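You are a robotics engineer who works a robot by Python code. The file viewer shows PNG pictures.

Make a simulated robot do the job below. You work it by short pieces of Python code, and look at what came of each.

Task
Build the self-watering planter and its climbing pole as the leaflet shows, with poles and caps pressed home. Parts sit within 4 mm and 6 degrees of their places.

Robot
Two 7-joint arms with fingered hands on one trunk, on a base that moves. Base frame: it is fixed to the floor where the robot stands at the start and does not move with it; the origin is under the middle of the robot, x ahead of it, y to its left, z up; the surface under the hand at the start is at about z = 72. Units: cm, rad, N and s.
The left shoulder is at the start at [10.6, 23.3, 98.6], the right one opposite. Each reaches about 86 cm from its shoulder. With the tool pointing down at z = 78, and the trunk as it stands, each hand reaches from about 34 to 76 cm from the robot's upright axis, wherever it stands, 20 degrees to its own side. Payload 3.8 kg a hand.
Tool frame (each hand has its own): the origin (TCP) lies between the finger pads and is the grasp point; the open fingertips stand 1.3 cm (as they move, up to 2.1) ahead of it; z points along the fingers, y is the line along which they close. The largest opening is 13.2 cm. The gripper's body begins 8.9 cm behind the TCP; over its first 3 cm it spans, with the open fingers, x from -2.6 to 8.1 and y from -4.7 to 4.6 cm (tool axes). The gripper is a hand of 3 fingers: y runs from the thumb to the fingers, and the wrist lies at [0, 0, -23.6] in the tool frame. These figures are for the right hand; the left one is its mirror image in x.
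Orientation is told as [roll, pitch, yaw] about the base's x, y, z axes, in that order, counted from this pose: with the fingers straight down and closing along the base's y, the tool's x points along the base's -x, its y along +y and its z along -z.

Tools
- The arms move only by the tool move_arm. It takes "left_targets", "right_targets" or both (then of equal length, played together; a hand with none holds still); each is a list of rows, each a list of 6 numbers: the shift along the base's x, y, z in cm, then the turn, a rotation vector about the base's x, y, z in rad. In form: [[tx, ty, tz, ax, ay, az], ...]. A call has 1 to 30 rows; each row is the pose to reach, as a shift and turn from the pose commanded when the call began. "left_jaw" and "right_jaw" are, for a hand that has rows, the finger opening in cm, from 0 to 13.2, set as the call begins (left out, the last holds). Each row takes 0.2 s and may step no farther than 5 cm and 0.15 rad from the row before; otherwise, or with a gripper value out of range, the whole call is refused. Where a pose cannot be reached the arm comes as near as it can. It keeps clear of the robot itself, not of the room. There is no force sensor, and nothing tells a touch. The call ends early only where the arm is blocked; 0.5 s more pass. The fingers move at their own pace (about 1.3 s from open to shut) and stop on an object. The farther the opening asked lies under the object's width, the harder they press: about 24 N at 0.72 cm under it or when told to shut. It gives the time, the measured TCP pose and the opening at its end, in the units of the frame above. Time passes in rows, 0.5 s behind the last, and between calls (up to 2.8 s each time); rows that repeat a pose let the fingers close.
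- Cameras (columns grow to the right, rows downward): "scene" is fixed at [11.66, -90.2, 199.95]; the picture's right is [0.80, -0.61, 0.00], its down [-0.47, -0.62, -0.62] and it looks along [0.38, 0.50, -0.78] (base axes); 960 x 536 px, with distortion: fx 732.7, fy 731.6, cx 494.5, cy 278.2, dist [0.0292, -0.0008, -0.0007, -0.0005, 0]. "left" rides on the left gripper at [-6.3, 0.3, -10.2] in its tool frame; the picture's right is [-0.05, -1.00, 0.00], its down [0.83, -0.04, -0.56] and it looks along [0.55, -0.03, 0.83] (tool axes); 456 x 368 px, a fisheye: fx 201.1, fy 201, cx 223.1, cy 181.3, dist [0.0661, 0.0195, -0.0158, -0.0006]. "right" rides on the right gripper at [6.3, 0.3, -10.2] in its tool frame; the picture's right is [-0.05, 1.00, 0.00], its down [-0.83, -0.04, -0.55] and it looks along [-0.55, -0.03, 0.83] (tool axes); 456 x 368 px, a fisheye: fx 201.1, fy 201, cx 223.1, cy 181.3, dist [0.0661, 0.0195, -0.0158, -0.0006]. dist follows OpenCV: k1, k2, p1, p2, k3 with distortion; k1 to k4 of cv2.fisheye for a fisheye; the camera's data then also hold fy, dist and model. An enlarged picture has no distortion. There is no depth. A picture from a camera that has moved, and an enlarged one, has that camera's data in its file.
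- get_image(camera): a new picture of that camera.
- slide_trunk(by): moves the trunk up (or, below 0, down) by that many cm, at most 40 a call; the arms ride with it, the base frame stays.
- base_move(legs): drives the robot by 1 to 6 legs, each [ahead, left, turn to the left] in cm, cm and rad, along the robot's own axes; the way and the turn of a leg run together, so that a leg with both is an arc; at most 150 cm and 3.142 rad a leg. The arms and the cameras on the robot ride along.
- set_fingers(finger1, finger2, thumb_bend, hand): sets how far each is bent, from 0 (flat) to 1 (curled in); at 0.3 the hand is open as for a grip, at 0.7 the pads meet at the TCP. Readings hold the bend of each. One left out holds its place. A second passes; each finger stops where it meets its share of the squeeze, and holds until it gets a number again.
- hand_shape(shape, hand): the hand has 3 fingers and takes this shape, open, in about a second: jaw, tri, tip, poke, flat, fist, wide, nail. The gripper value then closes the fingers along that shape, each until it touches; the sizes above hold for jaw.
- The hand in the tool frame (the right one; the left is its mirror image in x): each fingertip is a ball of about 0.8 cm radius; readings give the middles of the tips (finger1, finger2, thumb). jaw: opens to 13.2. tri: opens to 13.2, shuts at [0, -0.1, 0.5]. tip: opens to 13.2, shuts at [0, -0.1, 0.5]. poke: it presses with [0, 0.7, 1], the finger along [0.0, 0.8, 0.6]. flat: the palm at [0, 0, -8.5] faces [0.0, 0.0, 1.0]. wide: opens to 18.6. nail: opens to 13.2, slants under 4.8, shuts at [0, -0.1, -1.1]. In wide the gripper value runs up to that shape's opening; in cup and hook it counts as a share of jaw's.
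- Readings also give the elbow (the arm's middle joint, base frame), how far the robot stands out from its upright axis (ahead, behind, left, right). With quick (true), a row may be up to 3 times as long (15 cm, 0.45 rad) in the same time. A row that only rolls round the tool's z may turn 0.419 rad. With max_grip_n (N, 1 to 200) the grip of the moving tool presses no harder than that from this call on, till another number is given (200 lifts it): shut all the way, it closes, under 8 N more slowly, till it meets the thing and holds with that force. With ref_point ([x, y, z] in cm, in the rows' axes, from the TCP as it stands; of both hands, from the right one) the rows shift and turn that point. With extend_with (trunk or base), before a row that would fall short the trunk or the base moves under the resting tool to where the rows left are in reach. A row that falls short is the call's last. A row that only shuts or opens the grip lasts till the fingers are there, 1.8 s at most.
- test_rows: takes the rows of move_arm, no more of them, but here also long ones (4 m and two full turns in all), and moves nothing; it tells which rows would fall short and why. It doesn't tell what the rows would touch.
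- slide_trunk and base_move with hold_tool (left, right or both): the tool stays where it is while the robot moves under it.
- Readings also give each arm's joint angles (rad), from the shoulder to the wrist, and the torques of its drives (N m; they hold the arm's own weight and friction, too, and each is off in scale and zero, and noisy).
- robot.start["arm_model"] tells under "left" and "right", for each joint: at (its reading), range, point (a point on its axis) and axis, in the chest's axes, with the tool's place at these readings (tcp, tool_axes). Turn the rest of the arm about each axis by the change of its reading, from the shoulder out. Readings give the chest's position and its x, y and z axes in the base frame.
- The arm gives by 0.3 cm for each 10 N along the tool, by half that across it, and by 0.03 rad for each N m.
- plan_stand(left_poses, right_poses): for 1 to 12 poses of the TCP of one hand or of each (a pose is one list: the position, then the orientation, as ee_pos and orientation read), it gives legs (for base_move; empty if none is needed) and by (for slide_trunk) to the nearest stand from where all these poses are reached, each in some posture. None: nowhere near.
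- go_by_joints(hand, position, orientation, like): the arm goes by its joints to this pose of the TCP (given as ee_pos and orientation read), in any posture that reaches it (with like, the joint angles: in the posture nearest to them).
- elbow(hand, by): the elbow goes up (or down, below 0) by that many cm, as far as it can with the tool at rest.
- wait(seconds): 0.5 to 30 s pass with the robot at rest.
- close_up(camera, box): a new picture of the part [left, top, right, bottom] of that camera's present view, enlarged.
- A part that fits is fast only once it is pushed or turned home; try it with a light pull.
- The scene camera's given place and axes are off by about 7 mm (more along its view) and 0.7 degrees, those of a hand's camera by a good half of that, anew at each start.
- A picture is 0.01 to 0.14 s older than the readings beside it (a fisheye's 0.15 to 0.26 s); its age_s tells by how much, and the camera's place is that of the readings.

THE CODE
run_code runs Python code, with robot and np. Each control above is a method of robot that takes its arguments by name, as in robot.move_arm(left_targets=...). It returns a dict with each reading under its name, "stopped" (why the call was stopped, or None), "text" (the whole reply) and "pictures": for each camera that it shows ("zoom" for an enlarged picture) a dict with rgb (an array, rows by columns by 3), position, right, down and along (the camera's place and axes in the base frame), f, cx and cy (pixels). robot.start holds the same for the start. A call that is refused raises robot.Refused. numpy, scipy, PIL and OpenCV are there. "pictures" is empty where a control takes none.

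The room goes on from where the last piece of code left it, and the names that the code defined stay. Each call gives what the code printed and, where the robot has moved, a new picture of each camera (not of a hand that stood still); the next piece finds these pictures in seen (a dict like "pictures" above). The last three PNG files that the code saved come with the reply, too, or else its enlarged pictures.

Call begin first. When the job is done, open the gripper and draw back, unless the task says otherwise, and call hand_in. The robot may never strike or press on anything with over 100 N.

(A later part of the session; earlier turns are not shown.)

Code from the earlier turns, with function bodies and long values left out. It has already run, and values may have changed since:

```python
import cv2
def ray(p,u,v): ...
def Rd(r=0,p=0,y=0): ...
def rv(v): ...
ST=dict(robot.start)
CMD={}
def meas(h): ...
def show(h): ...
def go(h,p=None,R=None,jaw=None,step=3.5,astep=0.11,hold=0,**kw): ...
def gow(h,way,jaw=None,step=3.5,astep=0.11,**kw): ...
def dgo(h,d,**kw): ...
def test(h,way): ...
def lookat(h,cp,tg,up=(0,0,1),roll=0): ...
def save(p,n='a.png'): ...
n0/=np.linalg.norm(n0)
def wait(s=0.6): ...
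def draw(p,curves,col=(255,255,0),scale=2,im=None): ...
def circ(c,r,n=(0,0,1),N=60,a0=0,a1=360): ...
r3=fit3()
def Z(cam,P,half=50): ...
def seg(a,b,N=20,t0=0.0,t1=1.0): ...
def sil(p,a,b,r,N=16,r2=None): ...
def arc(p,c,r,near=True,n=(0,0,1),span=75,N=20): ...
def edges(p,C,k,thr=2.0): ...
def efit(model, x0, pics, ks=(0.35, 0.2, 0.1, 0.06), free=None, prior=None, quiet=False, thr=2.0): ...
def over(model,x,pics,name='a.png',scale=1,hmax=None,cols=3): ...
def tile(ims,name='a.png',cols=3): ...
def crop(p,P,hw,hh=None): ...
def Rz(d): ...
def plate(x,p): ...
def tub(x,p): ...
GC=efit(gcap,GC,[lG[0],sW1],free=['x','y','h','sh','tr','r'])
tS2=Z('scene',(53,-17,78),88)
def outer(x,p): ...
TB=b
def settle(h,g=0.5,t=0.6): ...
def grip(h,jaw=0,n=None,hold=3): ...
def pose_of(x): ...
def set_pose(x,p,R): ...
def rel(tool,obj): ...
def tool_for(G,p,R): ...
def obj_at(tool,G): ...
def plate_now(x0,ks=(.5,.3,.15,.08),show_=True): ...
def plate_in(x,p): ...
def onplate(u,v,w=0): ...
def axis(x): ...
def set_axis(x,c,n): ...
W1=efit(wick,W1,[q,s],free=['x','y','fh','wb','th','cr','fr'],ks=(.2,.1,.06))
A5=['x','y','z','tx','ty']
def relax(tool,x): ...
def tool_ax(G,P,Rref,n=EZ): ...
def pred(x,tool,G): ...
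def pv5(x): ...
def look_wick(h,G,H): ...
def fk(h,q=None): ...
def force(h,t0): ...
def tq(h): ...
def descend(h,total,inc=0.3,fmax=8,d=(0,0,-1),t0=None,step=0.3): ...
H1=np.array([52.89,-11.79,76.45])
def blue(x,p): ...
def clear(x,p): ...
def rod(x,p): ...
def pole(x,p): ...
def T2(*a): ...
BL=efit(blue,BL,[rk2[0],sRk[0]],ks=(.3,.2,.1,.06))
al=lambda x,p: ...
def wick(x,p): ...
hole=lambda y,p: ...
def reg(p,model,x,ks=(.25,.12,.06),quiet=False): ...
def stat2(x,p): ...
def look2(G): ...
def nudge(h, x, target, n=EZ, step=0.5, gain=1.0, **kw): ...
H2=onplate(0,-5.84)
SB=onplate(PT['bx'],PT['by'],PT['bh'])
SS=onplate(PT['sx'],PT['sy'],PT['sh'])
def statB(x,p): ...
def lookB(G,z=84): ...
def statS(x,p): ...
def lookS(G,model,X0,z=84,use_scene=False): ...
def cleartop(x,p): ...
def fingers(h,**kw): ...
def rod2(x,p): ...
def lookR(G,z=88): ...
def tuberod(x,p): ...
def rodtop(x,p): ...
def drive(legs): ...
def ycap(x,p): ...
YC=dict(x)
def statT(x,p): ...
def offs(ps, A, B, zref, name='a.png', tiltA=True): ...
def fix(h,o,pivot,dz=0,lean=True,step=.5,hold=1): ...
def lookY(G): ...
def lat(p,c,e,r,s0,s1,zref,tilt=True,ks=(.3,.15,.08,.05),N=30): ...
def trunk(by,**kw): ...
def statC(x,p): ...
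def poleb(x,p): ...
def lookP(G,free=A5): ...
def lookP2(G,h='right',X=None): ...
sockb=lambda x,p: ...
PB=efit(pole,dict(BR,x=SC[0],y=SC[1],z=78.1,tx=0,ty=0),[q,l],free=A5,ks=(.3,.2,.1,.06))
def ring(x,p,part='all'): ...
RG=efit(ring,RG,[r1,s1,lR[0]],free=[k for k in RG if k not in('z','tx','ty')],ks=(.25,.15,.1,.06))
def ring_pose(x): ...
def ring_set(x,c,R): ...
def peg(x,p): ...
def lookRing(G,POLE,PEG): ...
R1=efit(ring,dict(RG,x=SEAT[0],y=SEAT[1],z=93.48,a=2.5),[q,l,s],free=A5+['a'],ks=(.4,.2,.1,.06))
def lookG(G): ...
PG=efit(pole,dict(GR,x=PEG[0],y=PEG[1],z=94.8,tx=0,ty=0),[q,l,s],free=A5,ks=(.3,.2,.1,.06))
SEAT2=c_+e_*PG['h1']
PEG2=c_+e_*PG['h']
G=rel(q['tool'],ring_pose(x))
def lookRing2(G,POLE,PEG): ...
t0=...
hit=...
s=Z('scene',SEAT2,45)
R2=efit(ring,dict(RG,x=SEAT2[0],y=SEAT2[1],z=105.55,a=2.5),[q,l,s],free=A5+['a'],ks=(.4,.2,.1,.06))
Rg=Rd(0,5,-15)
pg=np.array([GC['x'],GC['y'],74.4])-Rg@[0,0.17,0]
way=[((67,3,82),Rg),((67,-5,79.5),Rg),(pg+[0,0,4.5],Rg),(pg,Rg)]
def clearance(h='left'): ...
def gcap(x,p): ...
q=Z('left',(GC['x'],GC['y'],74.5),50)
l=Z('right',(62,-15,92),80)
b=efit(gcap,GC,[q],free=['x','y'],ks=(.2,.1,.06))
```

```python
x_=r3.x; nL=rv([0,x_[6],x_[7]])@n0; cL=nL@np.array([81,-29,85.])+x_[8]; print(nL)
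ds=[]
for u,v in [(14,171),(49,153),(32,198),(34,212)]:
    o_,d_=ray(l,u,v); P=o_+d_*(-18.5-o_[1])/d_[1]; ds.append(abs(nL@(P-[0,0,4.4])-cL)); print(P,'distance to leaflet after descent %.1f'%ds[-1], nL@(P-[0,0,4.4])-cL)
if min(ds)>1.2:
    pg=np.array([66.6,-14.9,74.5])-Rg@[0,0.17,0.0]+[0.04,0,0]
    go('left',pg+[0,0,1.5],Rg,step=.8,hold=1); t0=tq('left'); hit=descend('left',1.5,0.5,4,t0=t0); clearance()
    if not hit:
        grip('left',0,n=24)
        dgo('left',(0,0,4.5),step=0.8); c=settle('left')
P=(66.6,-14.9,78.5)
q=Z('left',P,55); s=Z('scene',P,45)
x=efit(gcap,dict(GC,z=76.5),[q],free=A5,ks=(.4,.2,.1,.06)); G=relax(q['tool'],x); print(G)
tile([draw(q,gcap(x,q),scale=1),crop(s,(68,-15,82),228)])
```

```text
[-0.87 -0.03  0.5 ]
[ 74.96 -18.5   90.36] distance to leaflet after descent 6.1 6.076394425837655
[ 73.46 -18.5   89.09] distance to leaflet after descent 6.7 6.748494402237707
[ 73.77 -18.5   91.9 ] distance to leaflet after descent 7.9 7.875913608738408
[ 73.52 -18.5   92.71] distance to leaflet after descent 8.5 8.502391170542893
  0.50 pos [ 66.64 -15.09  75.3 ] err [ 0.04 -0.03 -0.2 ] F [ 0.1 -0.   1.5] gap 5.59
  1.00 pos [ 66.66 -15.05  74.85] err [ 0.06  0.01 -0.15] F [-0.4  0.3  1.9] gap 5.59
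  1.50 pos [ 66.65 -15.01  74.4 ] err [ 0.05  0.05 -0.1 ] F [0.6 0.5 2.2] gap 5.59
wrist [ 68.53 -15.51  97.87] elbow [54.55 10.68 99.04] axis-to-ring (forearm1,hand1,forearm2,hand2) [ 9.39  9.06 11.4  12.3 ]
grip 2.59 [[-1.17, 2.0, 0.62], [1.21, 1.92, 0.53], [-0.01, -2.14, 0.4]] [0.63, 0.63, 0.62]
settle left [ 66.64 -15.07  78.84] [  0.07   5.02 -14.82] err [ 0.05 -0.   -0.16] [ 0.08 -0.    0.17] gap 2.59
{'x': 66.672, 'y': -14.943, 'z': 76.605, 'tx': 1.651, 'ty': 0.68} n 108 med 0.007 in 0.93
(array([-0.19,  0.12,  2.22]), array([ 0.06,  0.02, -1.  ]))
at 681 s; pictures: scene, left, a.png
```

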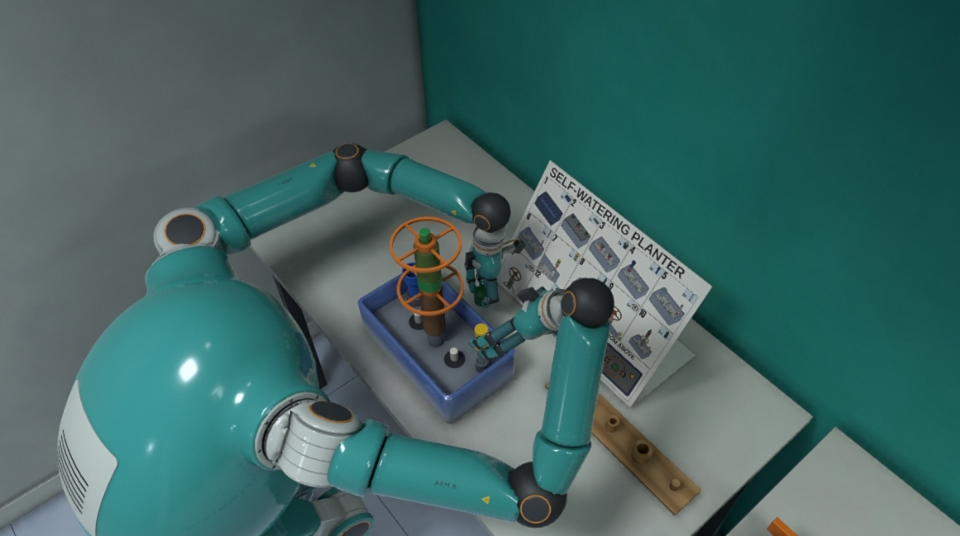

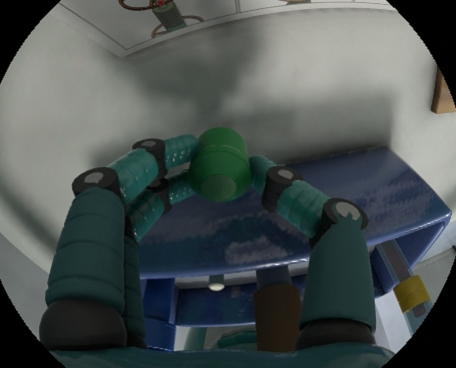

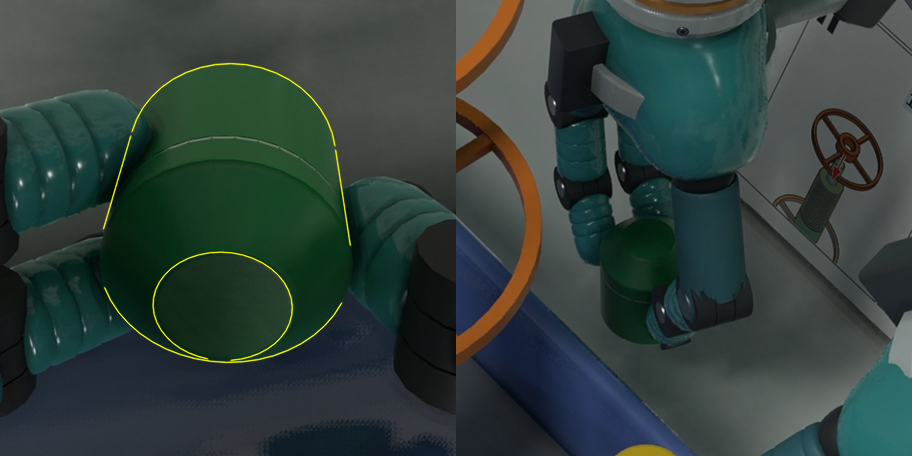

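```python
gow('left',[((67,-5,79.5),Rg),((67,3,82),Rg)],step=1.5); go('left',(64,4,99),Rd(0,3,5),step=2.5)
trunk(14.5)
p,R=lookat('right',np.array((59,-46,117)),PEG2+[0,0,-1],roll=180); go('right',p,R)
Rr=Rd(0,0,20)
way=[tool_ax(G,(60,-4,112),Rr),tool_ax(G,PEG2+[0,0,3],Rr),tool_ax(G,PEG2+[0,0,1.2],Rr)]; t=test('left',way); print(t[:200]); assert 'every row' in t
gow('left',way[:2],step=2); settle('left'); go('left',*way[2],step=.8); settle('left'); show('left')
def lookC(G):
    q=Z('left',PEG2+[0,0,0],62); l=Z('right',PEG2,42); s=crop(Z('scene',PEG2,45),PEG2,228)
    x0=pred(GC,q['tool'],G); print('pred',pv5(x0))
    x=efit(gcap,x0,[q],free=A5,ks=(.25,.15,.1,.06)); c,e=axis(x); cb,eb=axis(PG)
    A=lambda p:(cb,eb,2.19,2.5,7) if p['cam']=='left' else ((cb,eb,.885,12.2,13.9) if c[2]>109.3 and p['cam']=='right' else (cb,eb,2.19,3,8.5))
    B=lambda p:(c,e,1.7,.1,1.0 if p['cam']!='left' else 2.8)
    o=offs([q,l,s],A,B,c[2]+.5,tiltA=False); return o,x,q,l
o,x,q,l=lookC(G)
```

```text
trunk [-44.0, 4.1] [13.63, -12.1, 114.49] [0.9549, 0.0015, -0.297] [ 64.03   3.95 113.37] [ 56.82 -34.62 113.62]
every row is in reach
left fingertips at the last pose, as now bent (base frame): [[53.5, -15.2, 112.1], [51.2, -16.0, 112.2], [53.7, -19.5, 112.1]]
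settle left [ 53.16 -17.62 114.39] [ 1.24  3.73 20.06] err [ 0.05 -0.05  0.09] [0.04 0.16 0.01] gap 2.53
settle left [ 52.99 -17.58 112.53] [ 1.23  3.69 20.05] err [-0.13 -0.01  0.02] [0.03 0.12 0.01] gap 2.53
left pos [ 52.88 -17.62 112.56] rpy [ 1.26  3.67 20.05] err [-0.17 -0.04  0.04] [0.06 0.04 0.01] gap 2.53 q [2.311, 0.59, -1.33, 1.436, -1.037, 1.698, 0.173]
pred [ 52.97 -17.4  110.3    0.11  -0.04]
{'x': 52.965, 'y': -17.411, 'z': 110.302, 'tx': 0.373, 'ty': -0.095} n 109 med 0.005 in 0.87
  left w [-0.34  0.94] off 0.120 leanB -0.06 leanA 0.21 r 2.23 1.69
  right w [0.98 0.19] off -0.273 leanB 0.79 leanA -0.06 r 0.89 1.68
  scene w [ 0.87 -0.49] off -0.265 leanB 0.13 leanA -0.17 r 2.19 1.69
offset [-0.29  0.03] leanB [0.59 0.31] leanA [-0.09  0.19]
at 695 s; pictures: scene, right, left, a.png
```

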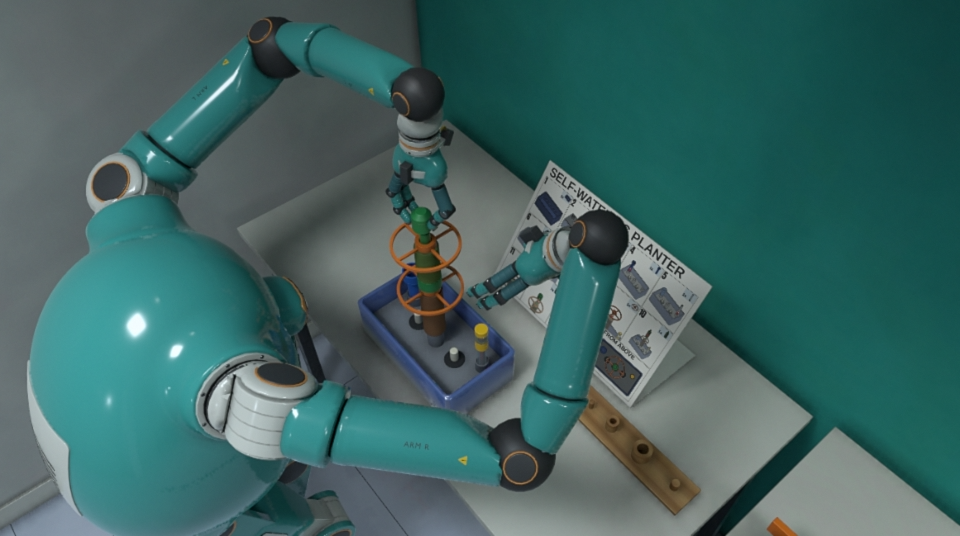

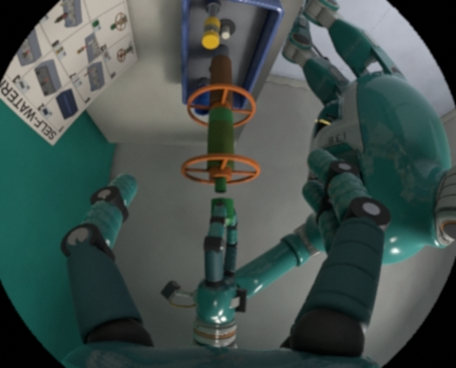

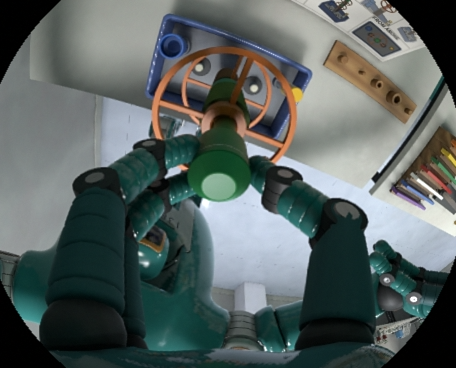

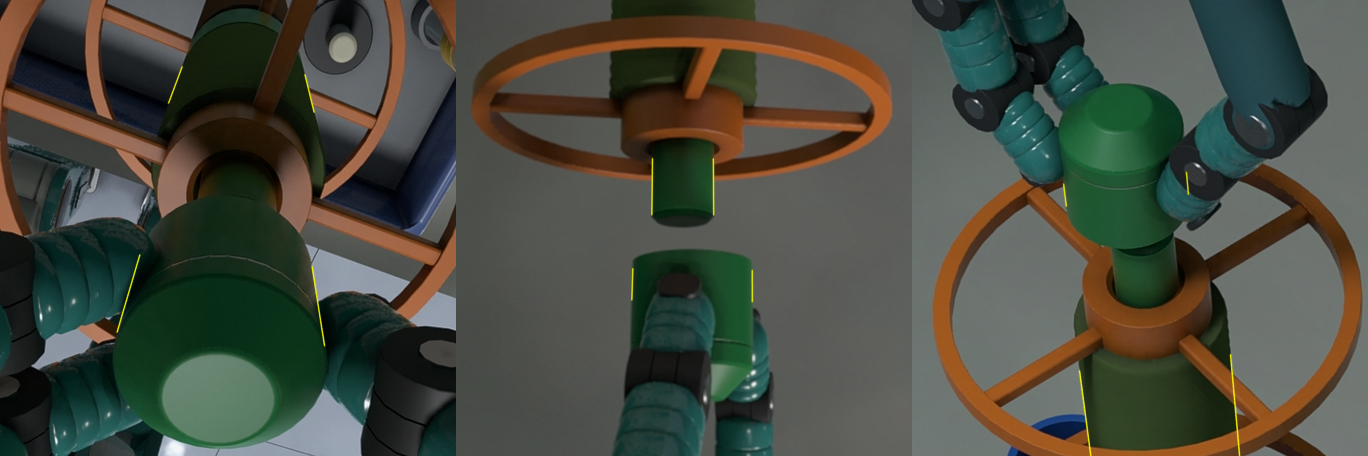

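```python
G=relax(q['tool'],x); c,e=axis(x)
dgo('left',(-o[0][0],-o[0][1],109.55-c[2]),step=.4,hold=1); wait(); o,x,q,l=lookC(G)
if np.linalg.norm(o[0])>0.06:
    dgo('left',(-0.7*o[0][0],-0.7*o[0][1],-0.1),hold=1); wait(); o,x,q,l=lookC(G)
if np.linalg.norm(o[0])<0.1:
    t0=tq('left'); hit=descend('left',3.3,0.3,6,t0=t0); wait()
    l=Z('right',PEG2+[0,0,-1],42); q=Z('left',PEG2,62); print(pv5(pred(GC,q['tool'],G))); tile([q,l])
```

```text
pred [ 53.36 -17.39 109.57   0.36  -0.11]
{'x': 53.361, 'y': -17.393, 'z': 109.566, 'tx': 0.372, 'ty': -0.022} n 106 med 0.005 in 0.90
  left w [-0.32  0.95] off 0.068 leanB -0.10 leanA 0.21 r 2.19 1.70
  right w [0.98 0.19] off 0.029 leanB 0.72 leanA -0.06 r 0.88 1.68
  scene w [ 0.87 -0.49] off 0.009 leanB 0.25 leanA -0.17 r 2.19 1.67
offset [0.03 0.07] leanB [0.59 0.2 ] leanA [-0.09  0.19]
pred [ 53.36 -17.4  109.59   0.36  -0.1 ]
{'x': 53.361, 'y': -17.397, 'z': 109.584, 'tx': 0.355, 'ty': 0.031} n 107 med 0.006 in 0.89
  left w [-0.32  0.95] off 0.060 leanB -0.03 leanA 0.21 r 2.19 1.69
  right w [0.98 0.19] off 0.037 leanB 0.78 leanA -0.06 r 0.88 1.68
  scene w [ 0.87 -0.49] off 0.009 leanB 0.23 leanA -0.17 r 2.19 1.67
offset [0.03 0.07] leanB [0.62 0.3 ] leanA [-0.09  0.19]
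  0.30 pos [ 53.29 -17.6  111.45] err [-0.03  0.05  0.09] F [-0.8 -0.   0.4] gap 2.53
  0.60 pos [ 53.39 -17.6  111.12] err [0.07 0.05 0.06] F [-0.2  0.2  1.8] gap 2.53
  0.90 pos [ 53.24 -17.6  110.81] err [-0.08  0.05  0.05] F [-0.7 -0.2  0.5] gap 2.53
  1.20 pos [ 53.39 -17.54 110.51] err [0.07 0.11 0.05] F [-0.2 -0.2  0.9] gap 2.53
  1.50 pos [ 53.26 -17.52 110.11] err [-0.06  0.13 -0.05] F [-0.3  0.4  1.6] gap 2.53
  1.80 pos [ 53.4  -17.55 109.98] err [0.08 0.1  0.12] F [-0.1  0.2  1.5] gap 2.53
  2.10 pos [ 53.19 -17.5  109.73] err [-0.13  0.15  0.17] F [-0.4  0.2  2.1] gap 2.53
  2.40 pos [ 53.29 -17.56 109.28] err [-0.03  0.09  0.02] F [-0.6  0.1  1.4] gap 2.53
  2.70 pos [ 53.4  -17.55 109.21] err [0.08 0.1  0.25] F [0.1 0.1 3.6] gap 2.57
  3.00 pos [ 53.4  -17.53 109.16] err [0.08 0.12 0.5 ] F [-0.8 -0.3  8.2] gap 2.57
[ 53.39 -17.43 106.85   0.25   0.13]
at 704 s; pictures: scene, left, a.png
```

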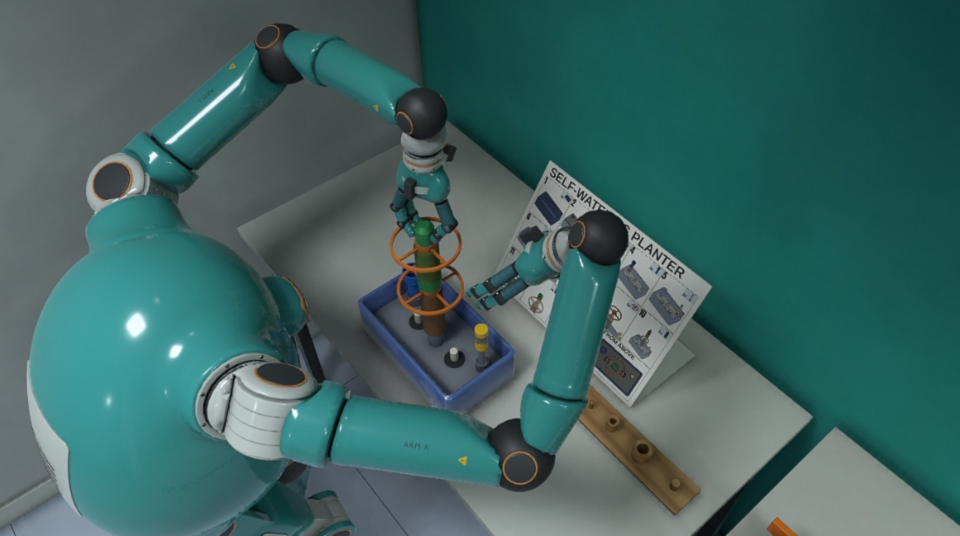

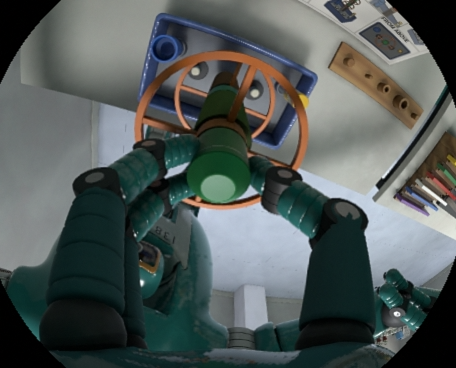

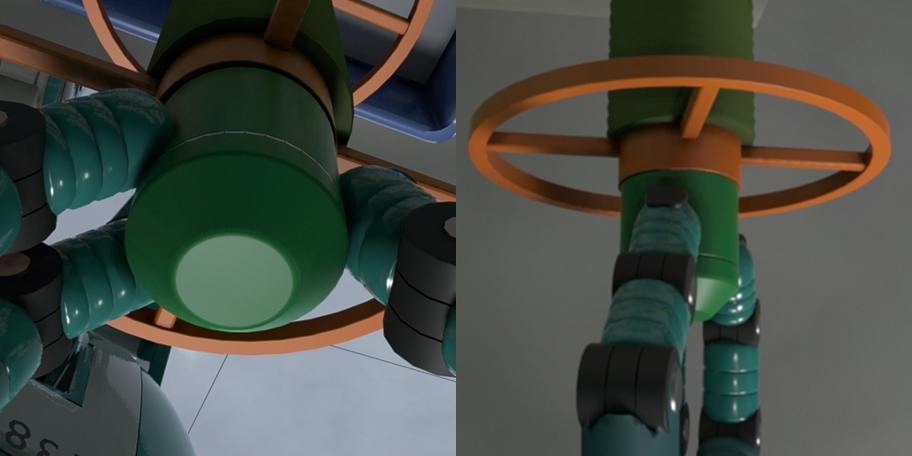

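```python
dgo('left',(-0.08,-0.03,0),hold=1)
hit=descend('left',1.2,0.2,26,t0=t0); wait()
p,R=meas('left'); e=p-CMD['left'][0]; print(e)
l0=Z('right',PEG2+[0,0,-2],45)
dgo('left',(0,0,e[2]-0.1),step=.3,hold=1); wait(); la=Z('right',PEG2+[0,0,-2],45); t1=tq('left')
descend('left',0.6,0.2,16,d=(0,0,1),t0=t1); wait()
l2=Z('right',PEG2+[0,0,-2],45)
tile([l0,la,l2,np.clip(cv2.absdiff(la['rgb'],l2['rgb']).astype(int)*3,0,255).astype(np.uint8)],cols=4)
```

```text
0.20 pos [ 53.21 -17.63 109.13] err [-0.03  0.05  0.67] F [ 0.5  1.5 14.6] gap 2.58
  0.40 pos [ 53.2  -17.64 109.12] err [-0.04  0.04  0.86] F [ 0.9  1.4 16.1] gap 2.6
  0.60 pos [ 53.26 -17.62 109.09] err [0.02 0.06 1.03] F [ 0.6  1.6 20.2] gap 2.62
  0.80 pos [ 53.26 -17.62 109.05] err [0.02 0.06 1.19] F [ 0.3  1.9 23.9] gap 2.67
  1.00 pos [ 53.21 -17.62 108.98] err [-0.03  0.06  1.32] F [ 0.3  2.  26.4] gap 2.69
[-0.03  0.06  1.32]
  0.20 pos [ 53.24 -17.64 109.02] err [ 0.    0.04 -0.06] F [ 0.3 -0.7 -3.4] gap 2.64
  0.40 pos [ 53.28 -17.58 109.29] err [0.04 0.1  0.01] F [-0.3 -0.2 -7. ] gap 2.63
  0.60 pos [ 53.15 -17.63 109.37] err [-0.09  0.05 -0.11] F [ -0.   -1.  -11.3] gap 2.6
at 712 s; pictures: scene, a.png
```

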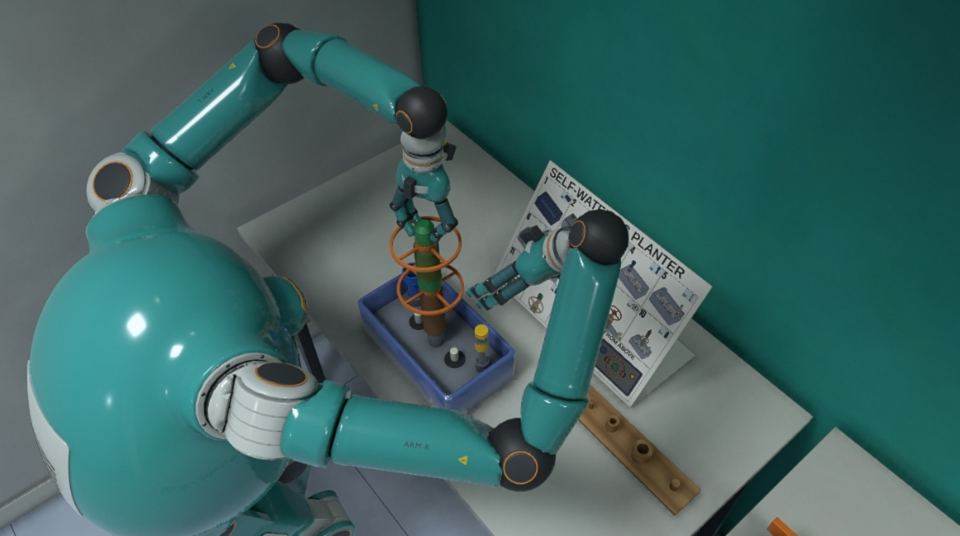

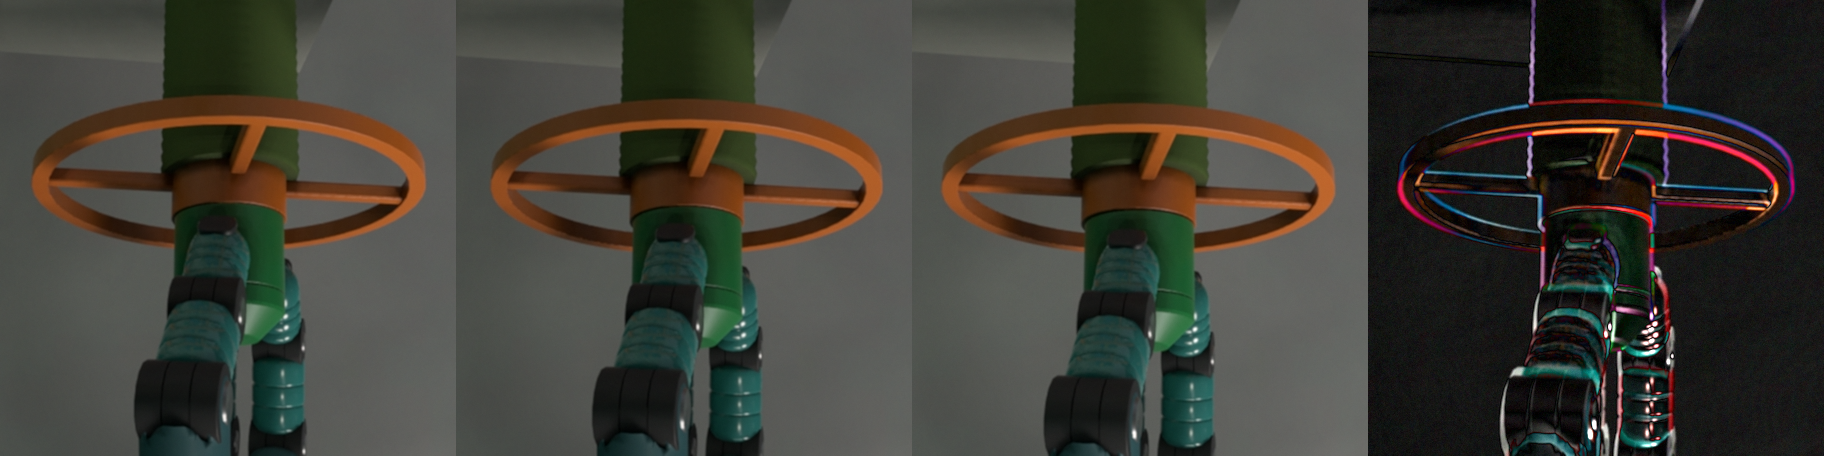

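```python
descend('left',1.2,0.2,5,t0=t1)
dgo('left',(0,0,0.25),step=.3)
go('left',jaw=6.5,hold=3); dgo('left',(0,0,2),step=.6); dgo('left',(0,0,3),step=1.0); settle('left')
qa=Z('left',(53.2,-17.5,104),75); ra=Z('right',(53.2,-17.5,101),85)
gow('right',[((55,-46,113),None),((46,-58,110),Rd(0,-15,10))],jaw=13.2)
p,R=lookat('left',np.array((74,0,114)),(53.2,-17.5,88),roll=-110); way=[((58,-4,114.5),None),(p,R)]; t=test('left',[(way[0][0],CMD['left'][1]),way[1]]); print(p,t[:100]); assert 'every row' in t
gow('left',way,jaw=13.2); settle('left')
la=Z('left',(53.2,-17.5,80),62); lb=Z('left',(53.2,-17.5,100),70); sa=Z('scene',(53.2,-17.5,80),62); sb=Z('scene',(53.2,-17.5,101),62)
ks=(.25,.15,.08)
print('tub'); efit(outer,TB,[Z('scene',(53,-17,78),88)],free=['x','y','a'],ks=ks)
print('wicks'); [efit(wick,dict(W1,x=H[0],y=H[1],z=73.55),[la,sa],free=['x','y','z'],ks=ks) for H in (H1,H2)]
print('blue',SB); efit(blue,dict(BL,x=SB[0],y=SB[1],z=73.27),[la,sa],free=A5,ks=ks)
print('ycap',SS); efit(ycap,dict(YC,x=SS[0],y=SS[1],z=84.0,tx=0,ty=0),[la,sa],free=A5,ks=ks)
print('brown'); efit(pole,PB,[la,sa,ra],free=A5,ks=ks)
print('green'); efit(pole,PG,[lb,sb,ra],free=A5,ks=ks)
print('rings'); efit(ring,R1,[lb,sb,ra],free=A5+['a'],ks=ks); efit(ring,R2,[lb,sb,ra,qa],free=A5+['a'],ks=ks)
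print('gcap'); efit(gcap,dict(GC,x=53.15,y=-17.45,z=106.8),[lb,sb,ra,qa],free=A5,ks=ks)
tile([la,lb,ra],'a.png'); save(Z('scene',(53.2,-17.5,91),115),'b.png')
```

```text
0.20 pos [ 53.26 -17.58 109.21] err [ 0.02  0.1  -0.07] F [-0.4 -1.3 -8.3] gap 2.6
  0.40 pos [ 53.25 -17.59 109.17] err [0.01 0.09 0.09] F [-0.4 -0.7 -3.3] gap 2.62
  0.60 pos [ 53.22 -17.66 109.11] err [-0.02  0.02  0.23] F [-0.1 -0.6  1.4] gap 2.62
  0.80 pos [ 53.22 -17.67 109.09] err [-0.02  0.01  0.41] F [-0.5  0.   3. ] gap 2.62
  1.00 pos [ 53.21 -17.68 109.06] err [-0.03  0.    0.58] F [0.1 0.  8.4] gap 2.63
settle left [ 53.3  -17.64 113.69] [ 1.12  3.6  20.09] err [ 0.06  0.05 -0.04] [-0.05 -0.07  0.06] gap 6.42
[ 67.75  -5.83 105.66] every row is in reach
left fingertips at the last pose, as now bent (base frame): [[70.1, -3.7, 102.
settle left [ 67.65  -5.82 105.7 ] [-43.19 -12.48 -14.57] err [-0.1   0.    0.04] [-0.02 -0.13  0.11] gap 13.17
tub
{'x': 53.03, 'y': -17.354, 'a': 2.567} n 52 med 0.005 in 0.87
wicks
{'x': 52.899, 'y': -11.642, 'z': 73.601} n 167 med 0.025 in 0.66
{'x': 53.454, 'y': -23.364, 'z': 73.507} n 208 med 0.031 in 0.55
blue [55.67 -6.66 79.08]
{'x': 55.586, 'y': -6.61, 'z': 73.303, 'tx': 0.22, 'ty': 0.009} n 267 med 0.014 in 0.77
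ycap [ 56.63 -28.23  79.03]
{'x': 56.696, 'y': -28.161, 'z': 84.014, 'tx': -0.78, 'ty': 0.88} n 234 med 0.017 in 0.65
brown
{'x': 53.166, 'y': -17.534, 'z': 78.214, 'tx': 0.008, 'ty': 0.285} n 290 med 0.035 in 0.54
green
{'x': 53.173, 'y': -17.555, 'z': 94.96, 'tx': -0.001, 'ty': 1.371} n 320 med 0.036 in 0.55
rings
{'x': 53.13, 'y': -17.555, 'z': 93.618, 'tx': 0.091, 'ty': -0.04, 'a': 2.183} n 739 med 0.034 in 0.56
{'x': 53.219, 'y': -17.402, 'z': 105.572, 'tx': 0.043, 'ty': 0.044, 'a': 2.476} n 931 med 0.028 in 0.58
gcap
{'x': 53.171, 'y': -17.352, 'z': 106.847, 'tx': -0.065, 'ty': -1.418} n 294 med 0.031 in 0.62
at 729 s; pictures: scene, right, left, a.png, b.png
```

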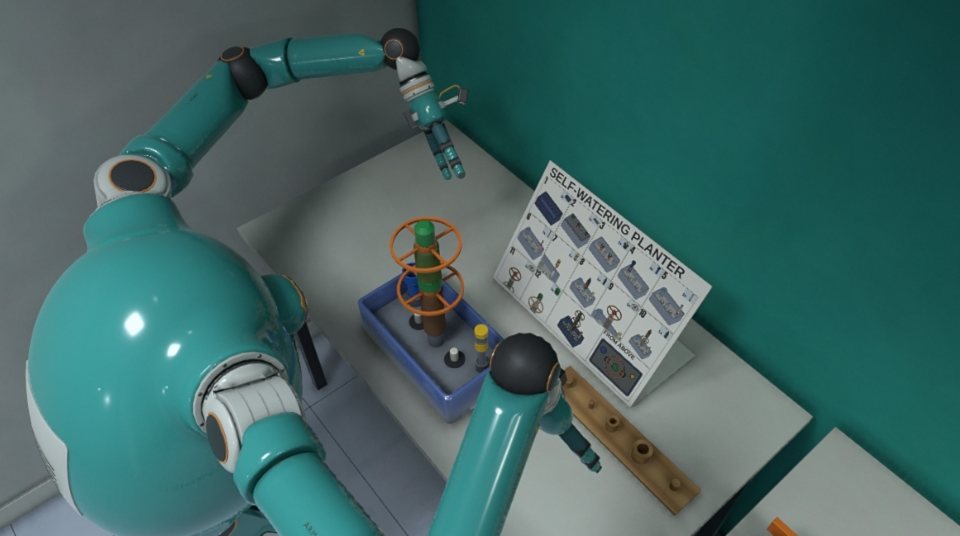

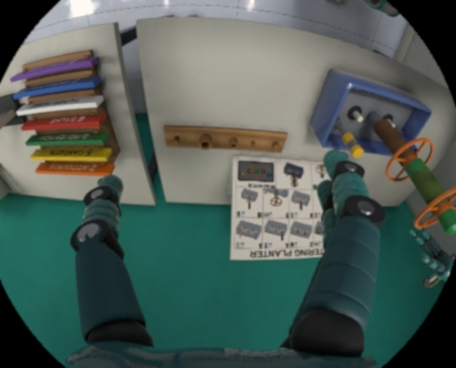

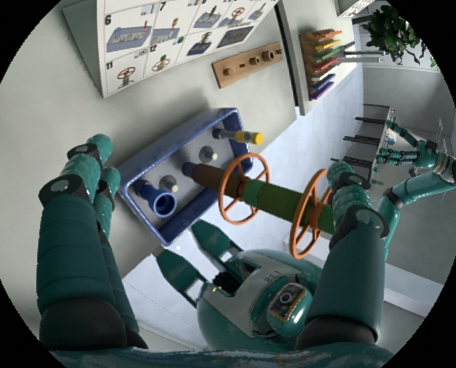

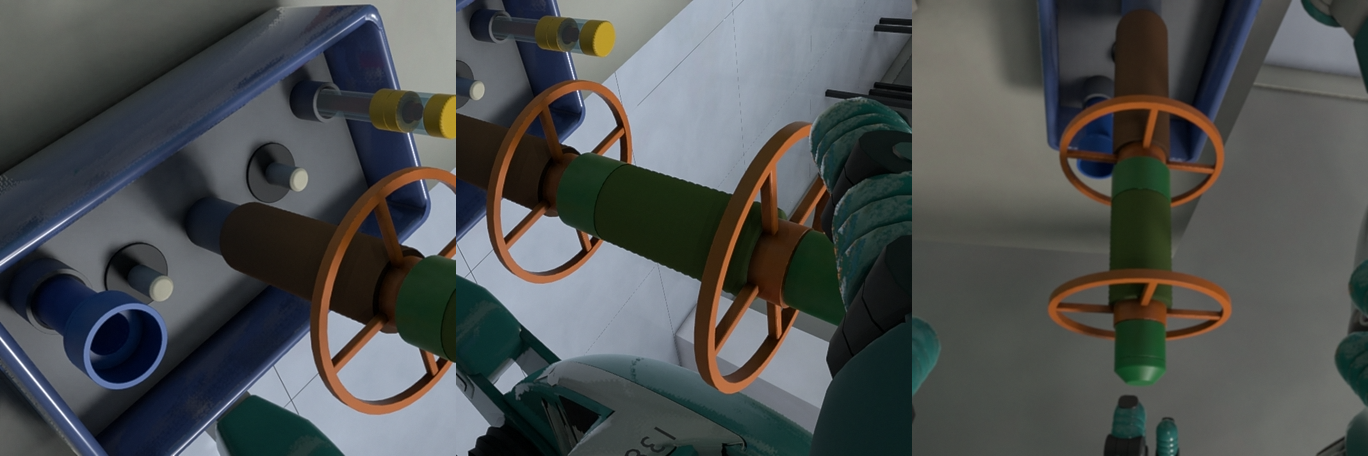

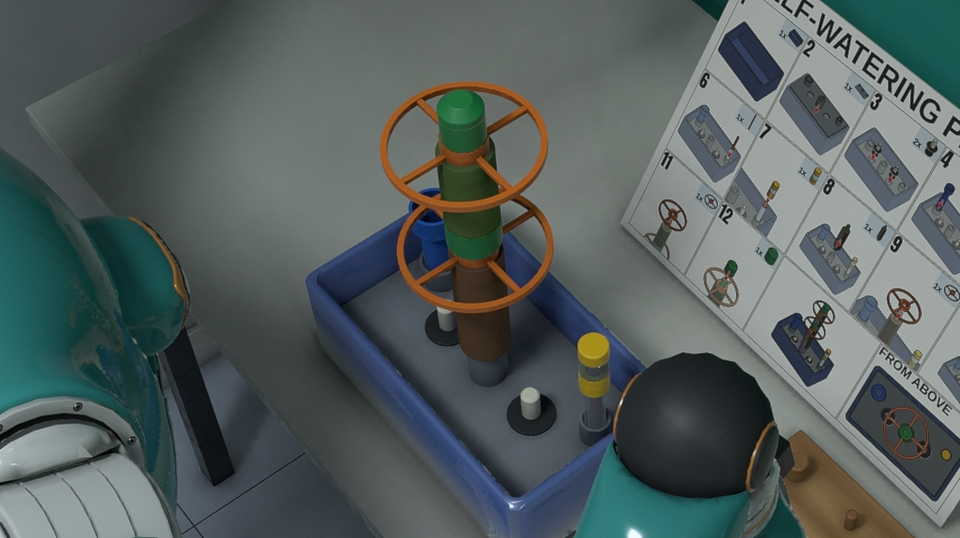

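```python
gow('left',[((66,4,108),None),((60,14,106),Rd(0,-10,0))]); print(ST['left_elbow'],ST['stands out'])
go('right',(42,-68,106),Rd(0,-15,-10)); wait(2)
sf=Z('scene',(53.2,-17.5,90),105); s3=Z('scene',(53,-17,78),88)
efit(outer,TB,[tS2],free=['x','y','a'],ks=(.3,.15,.08)); efit(outer,TB,[s3],free=['x','y','a'],ks=(.3,.15,.08))
save(sf); print(ST['left_finger_gap'],ST['right_finger_gap'])
```

```text
[36.88, 36.66, 123.89] [54.3, 28.0, 55.4, 62.9]
{'x': 53.041, 'y': -17.369, 'a': 2.379} n 51 med 0.008 in 0.86
{'x': 53.029, 'y': -17.355, 'a': 2.542} n 56 med 0.006 in 0.86
13.17 13.18
at 735 s; pictures: scene, right, left, a.png
```

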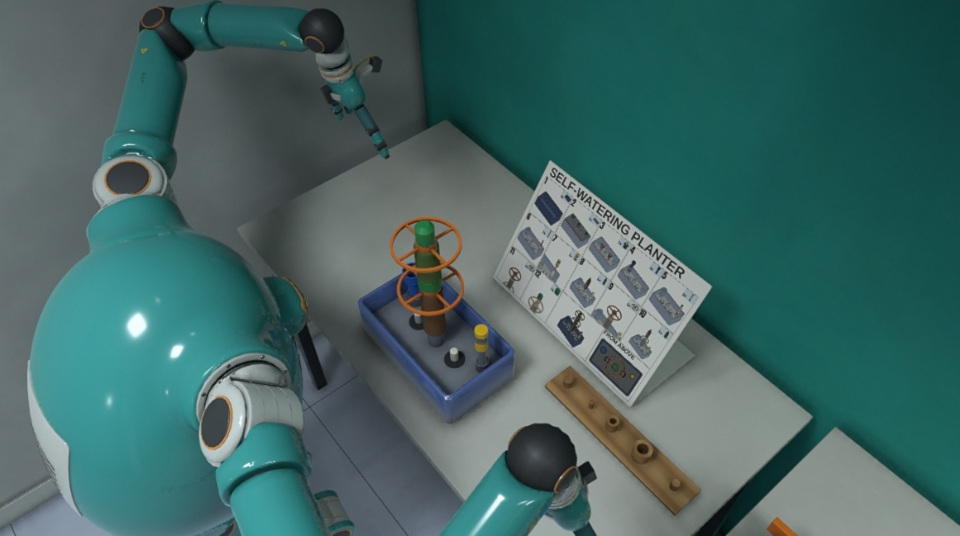

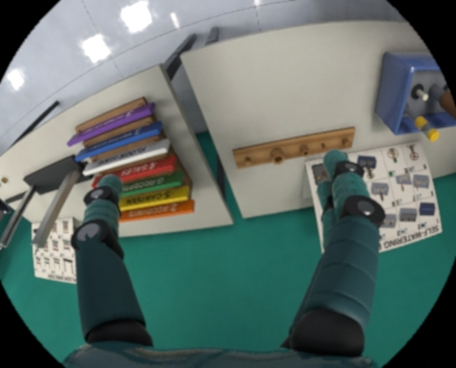

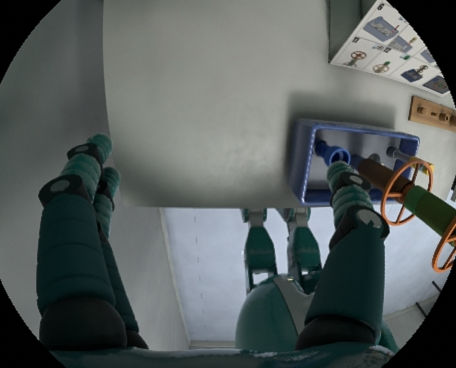

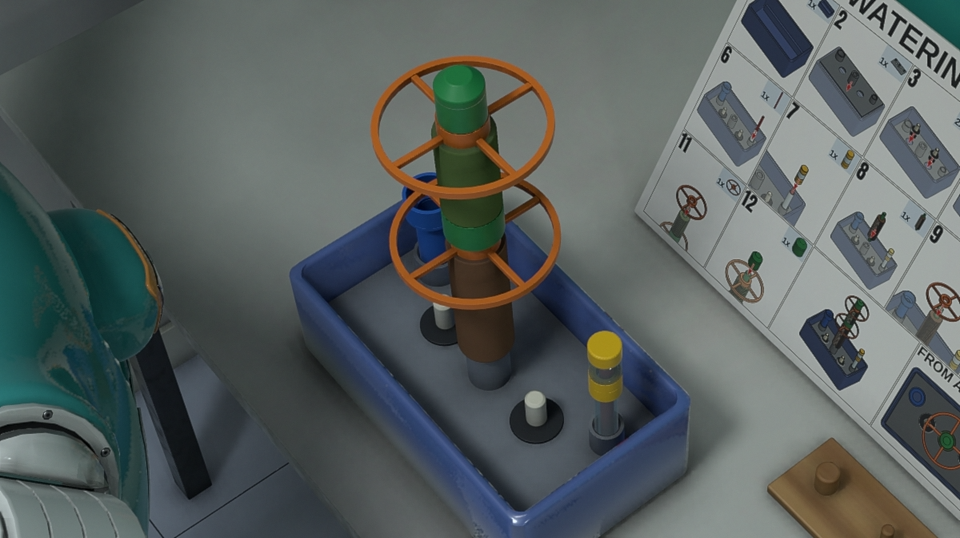

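Request:
hand_in()

```text
Handed in.
```

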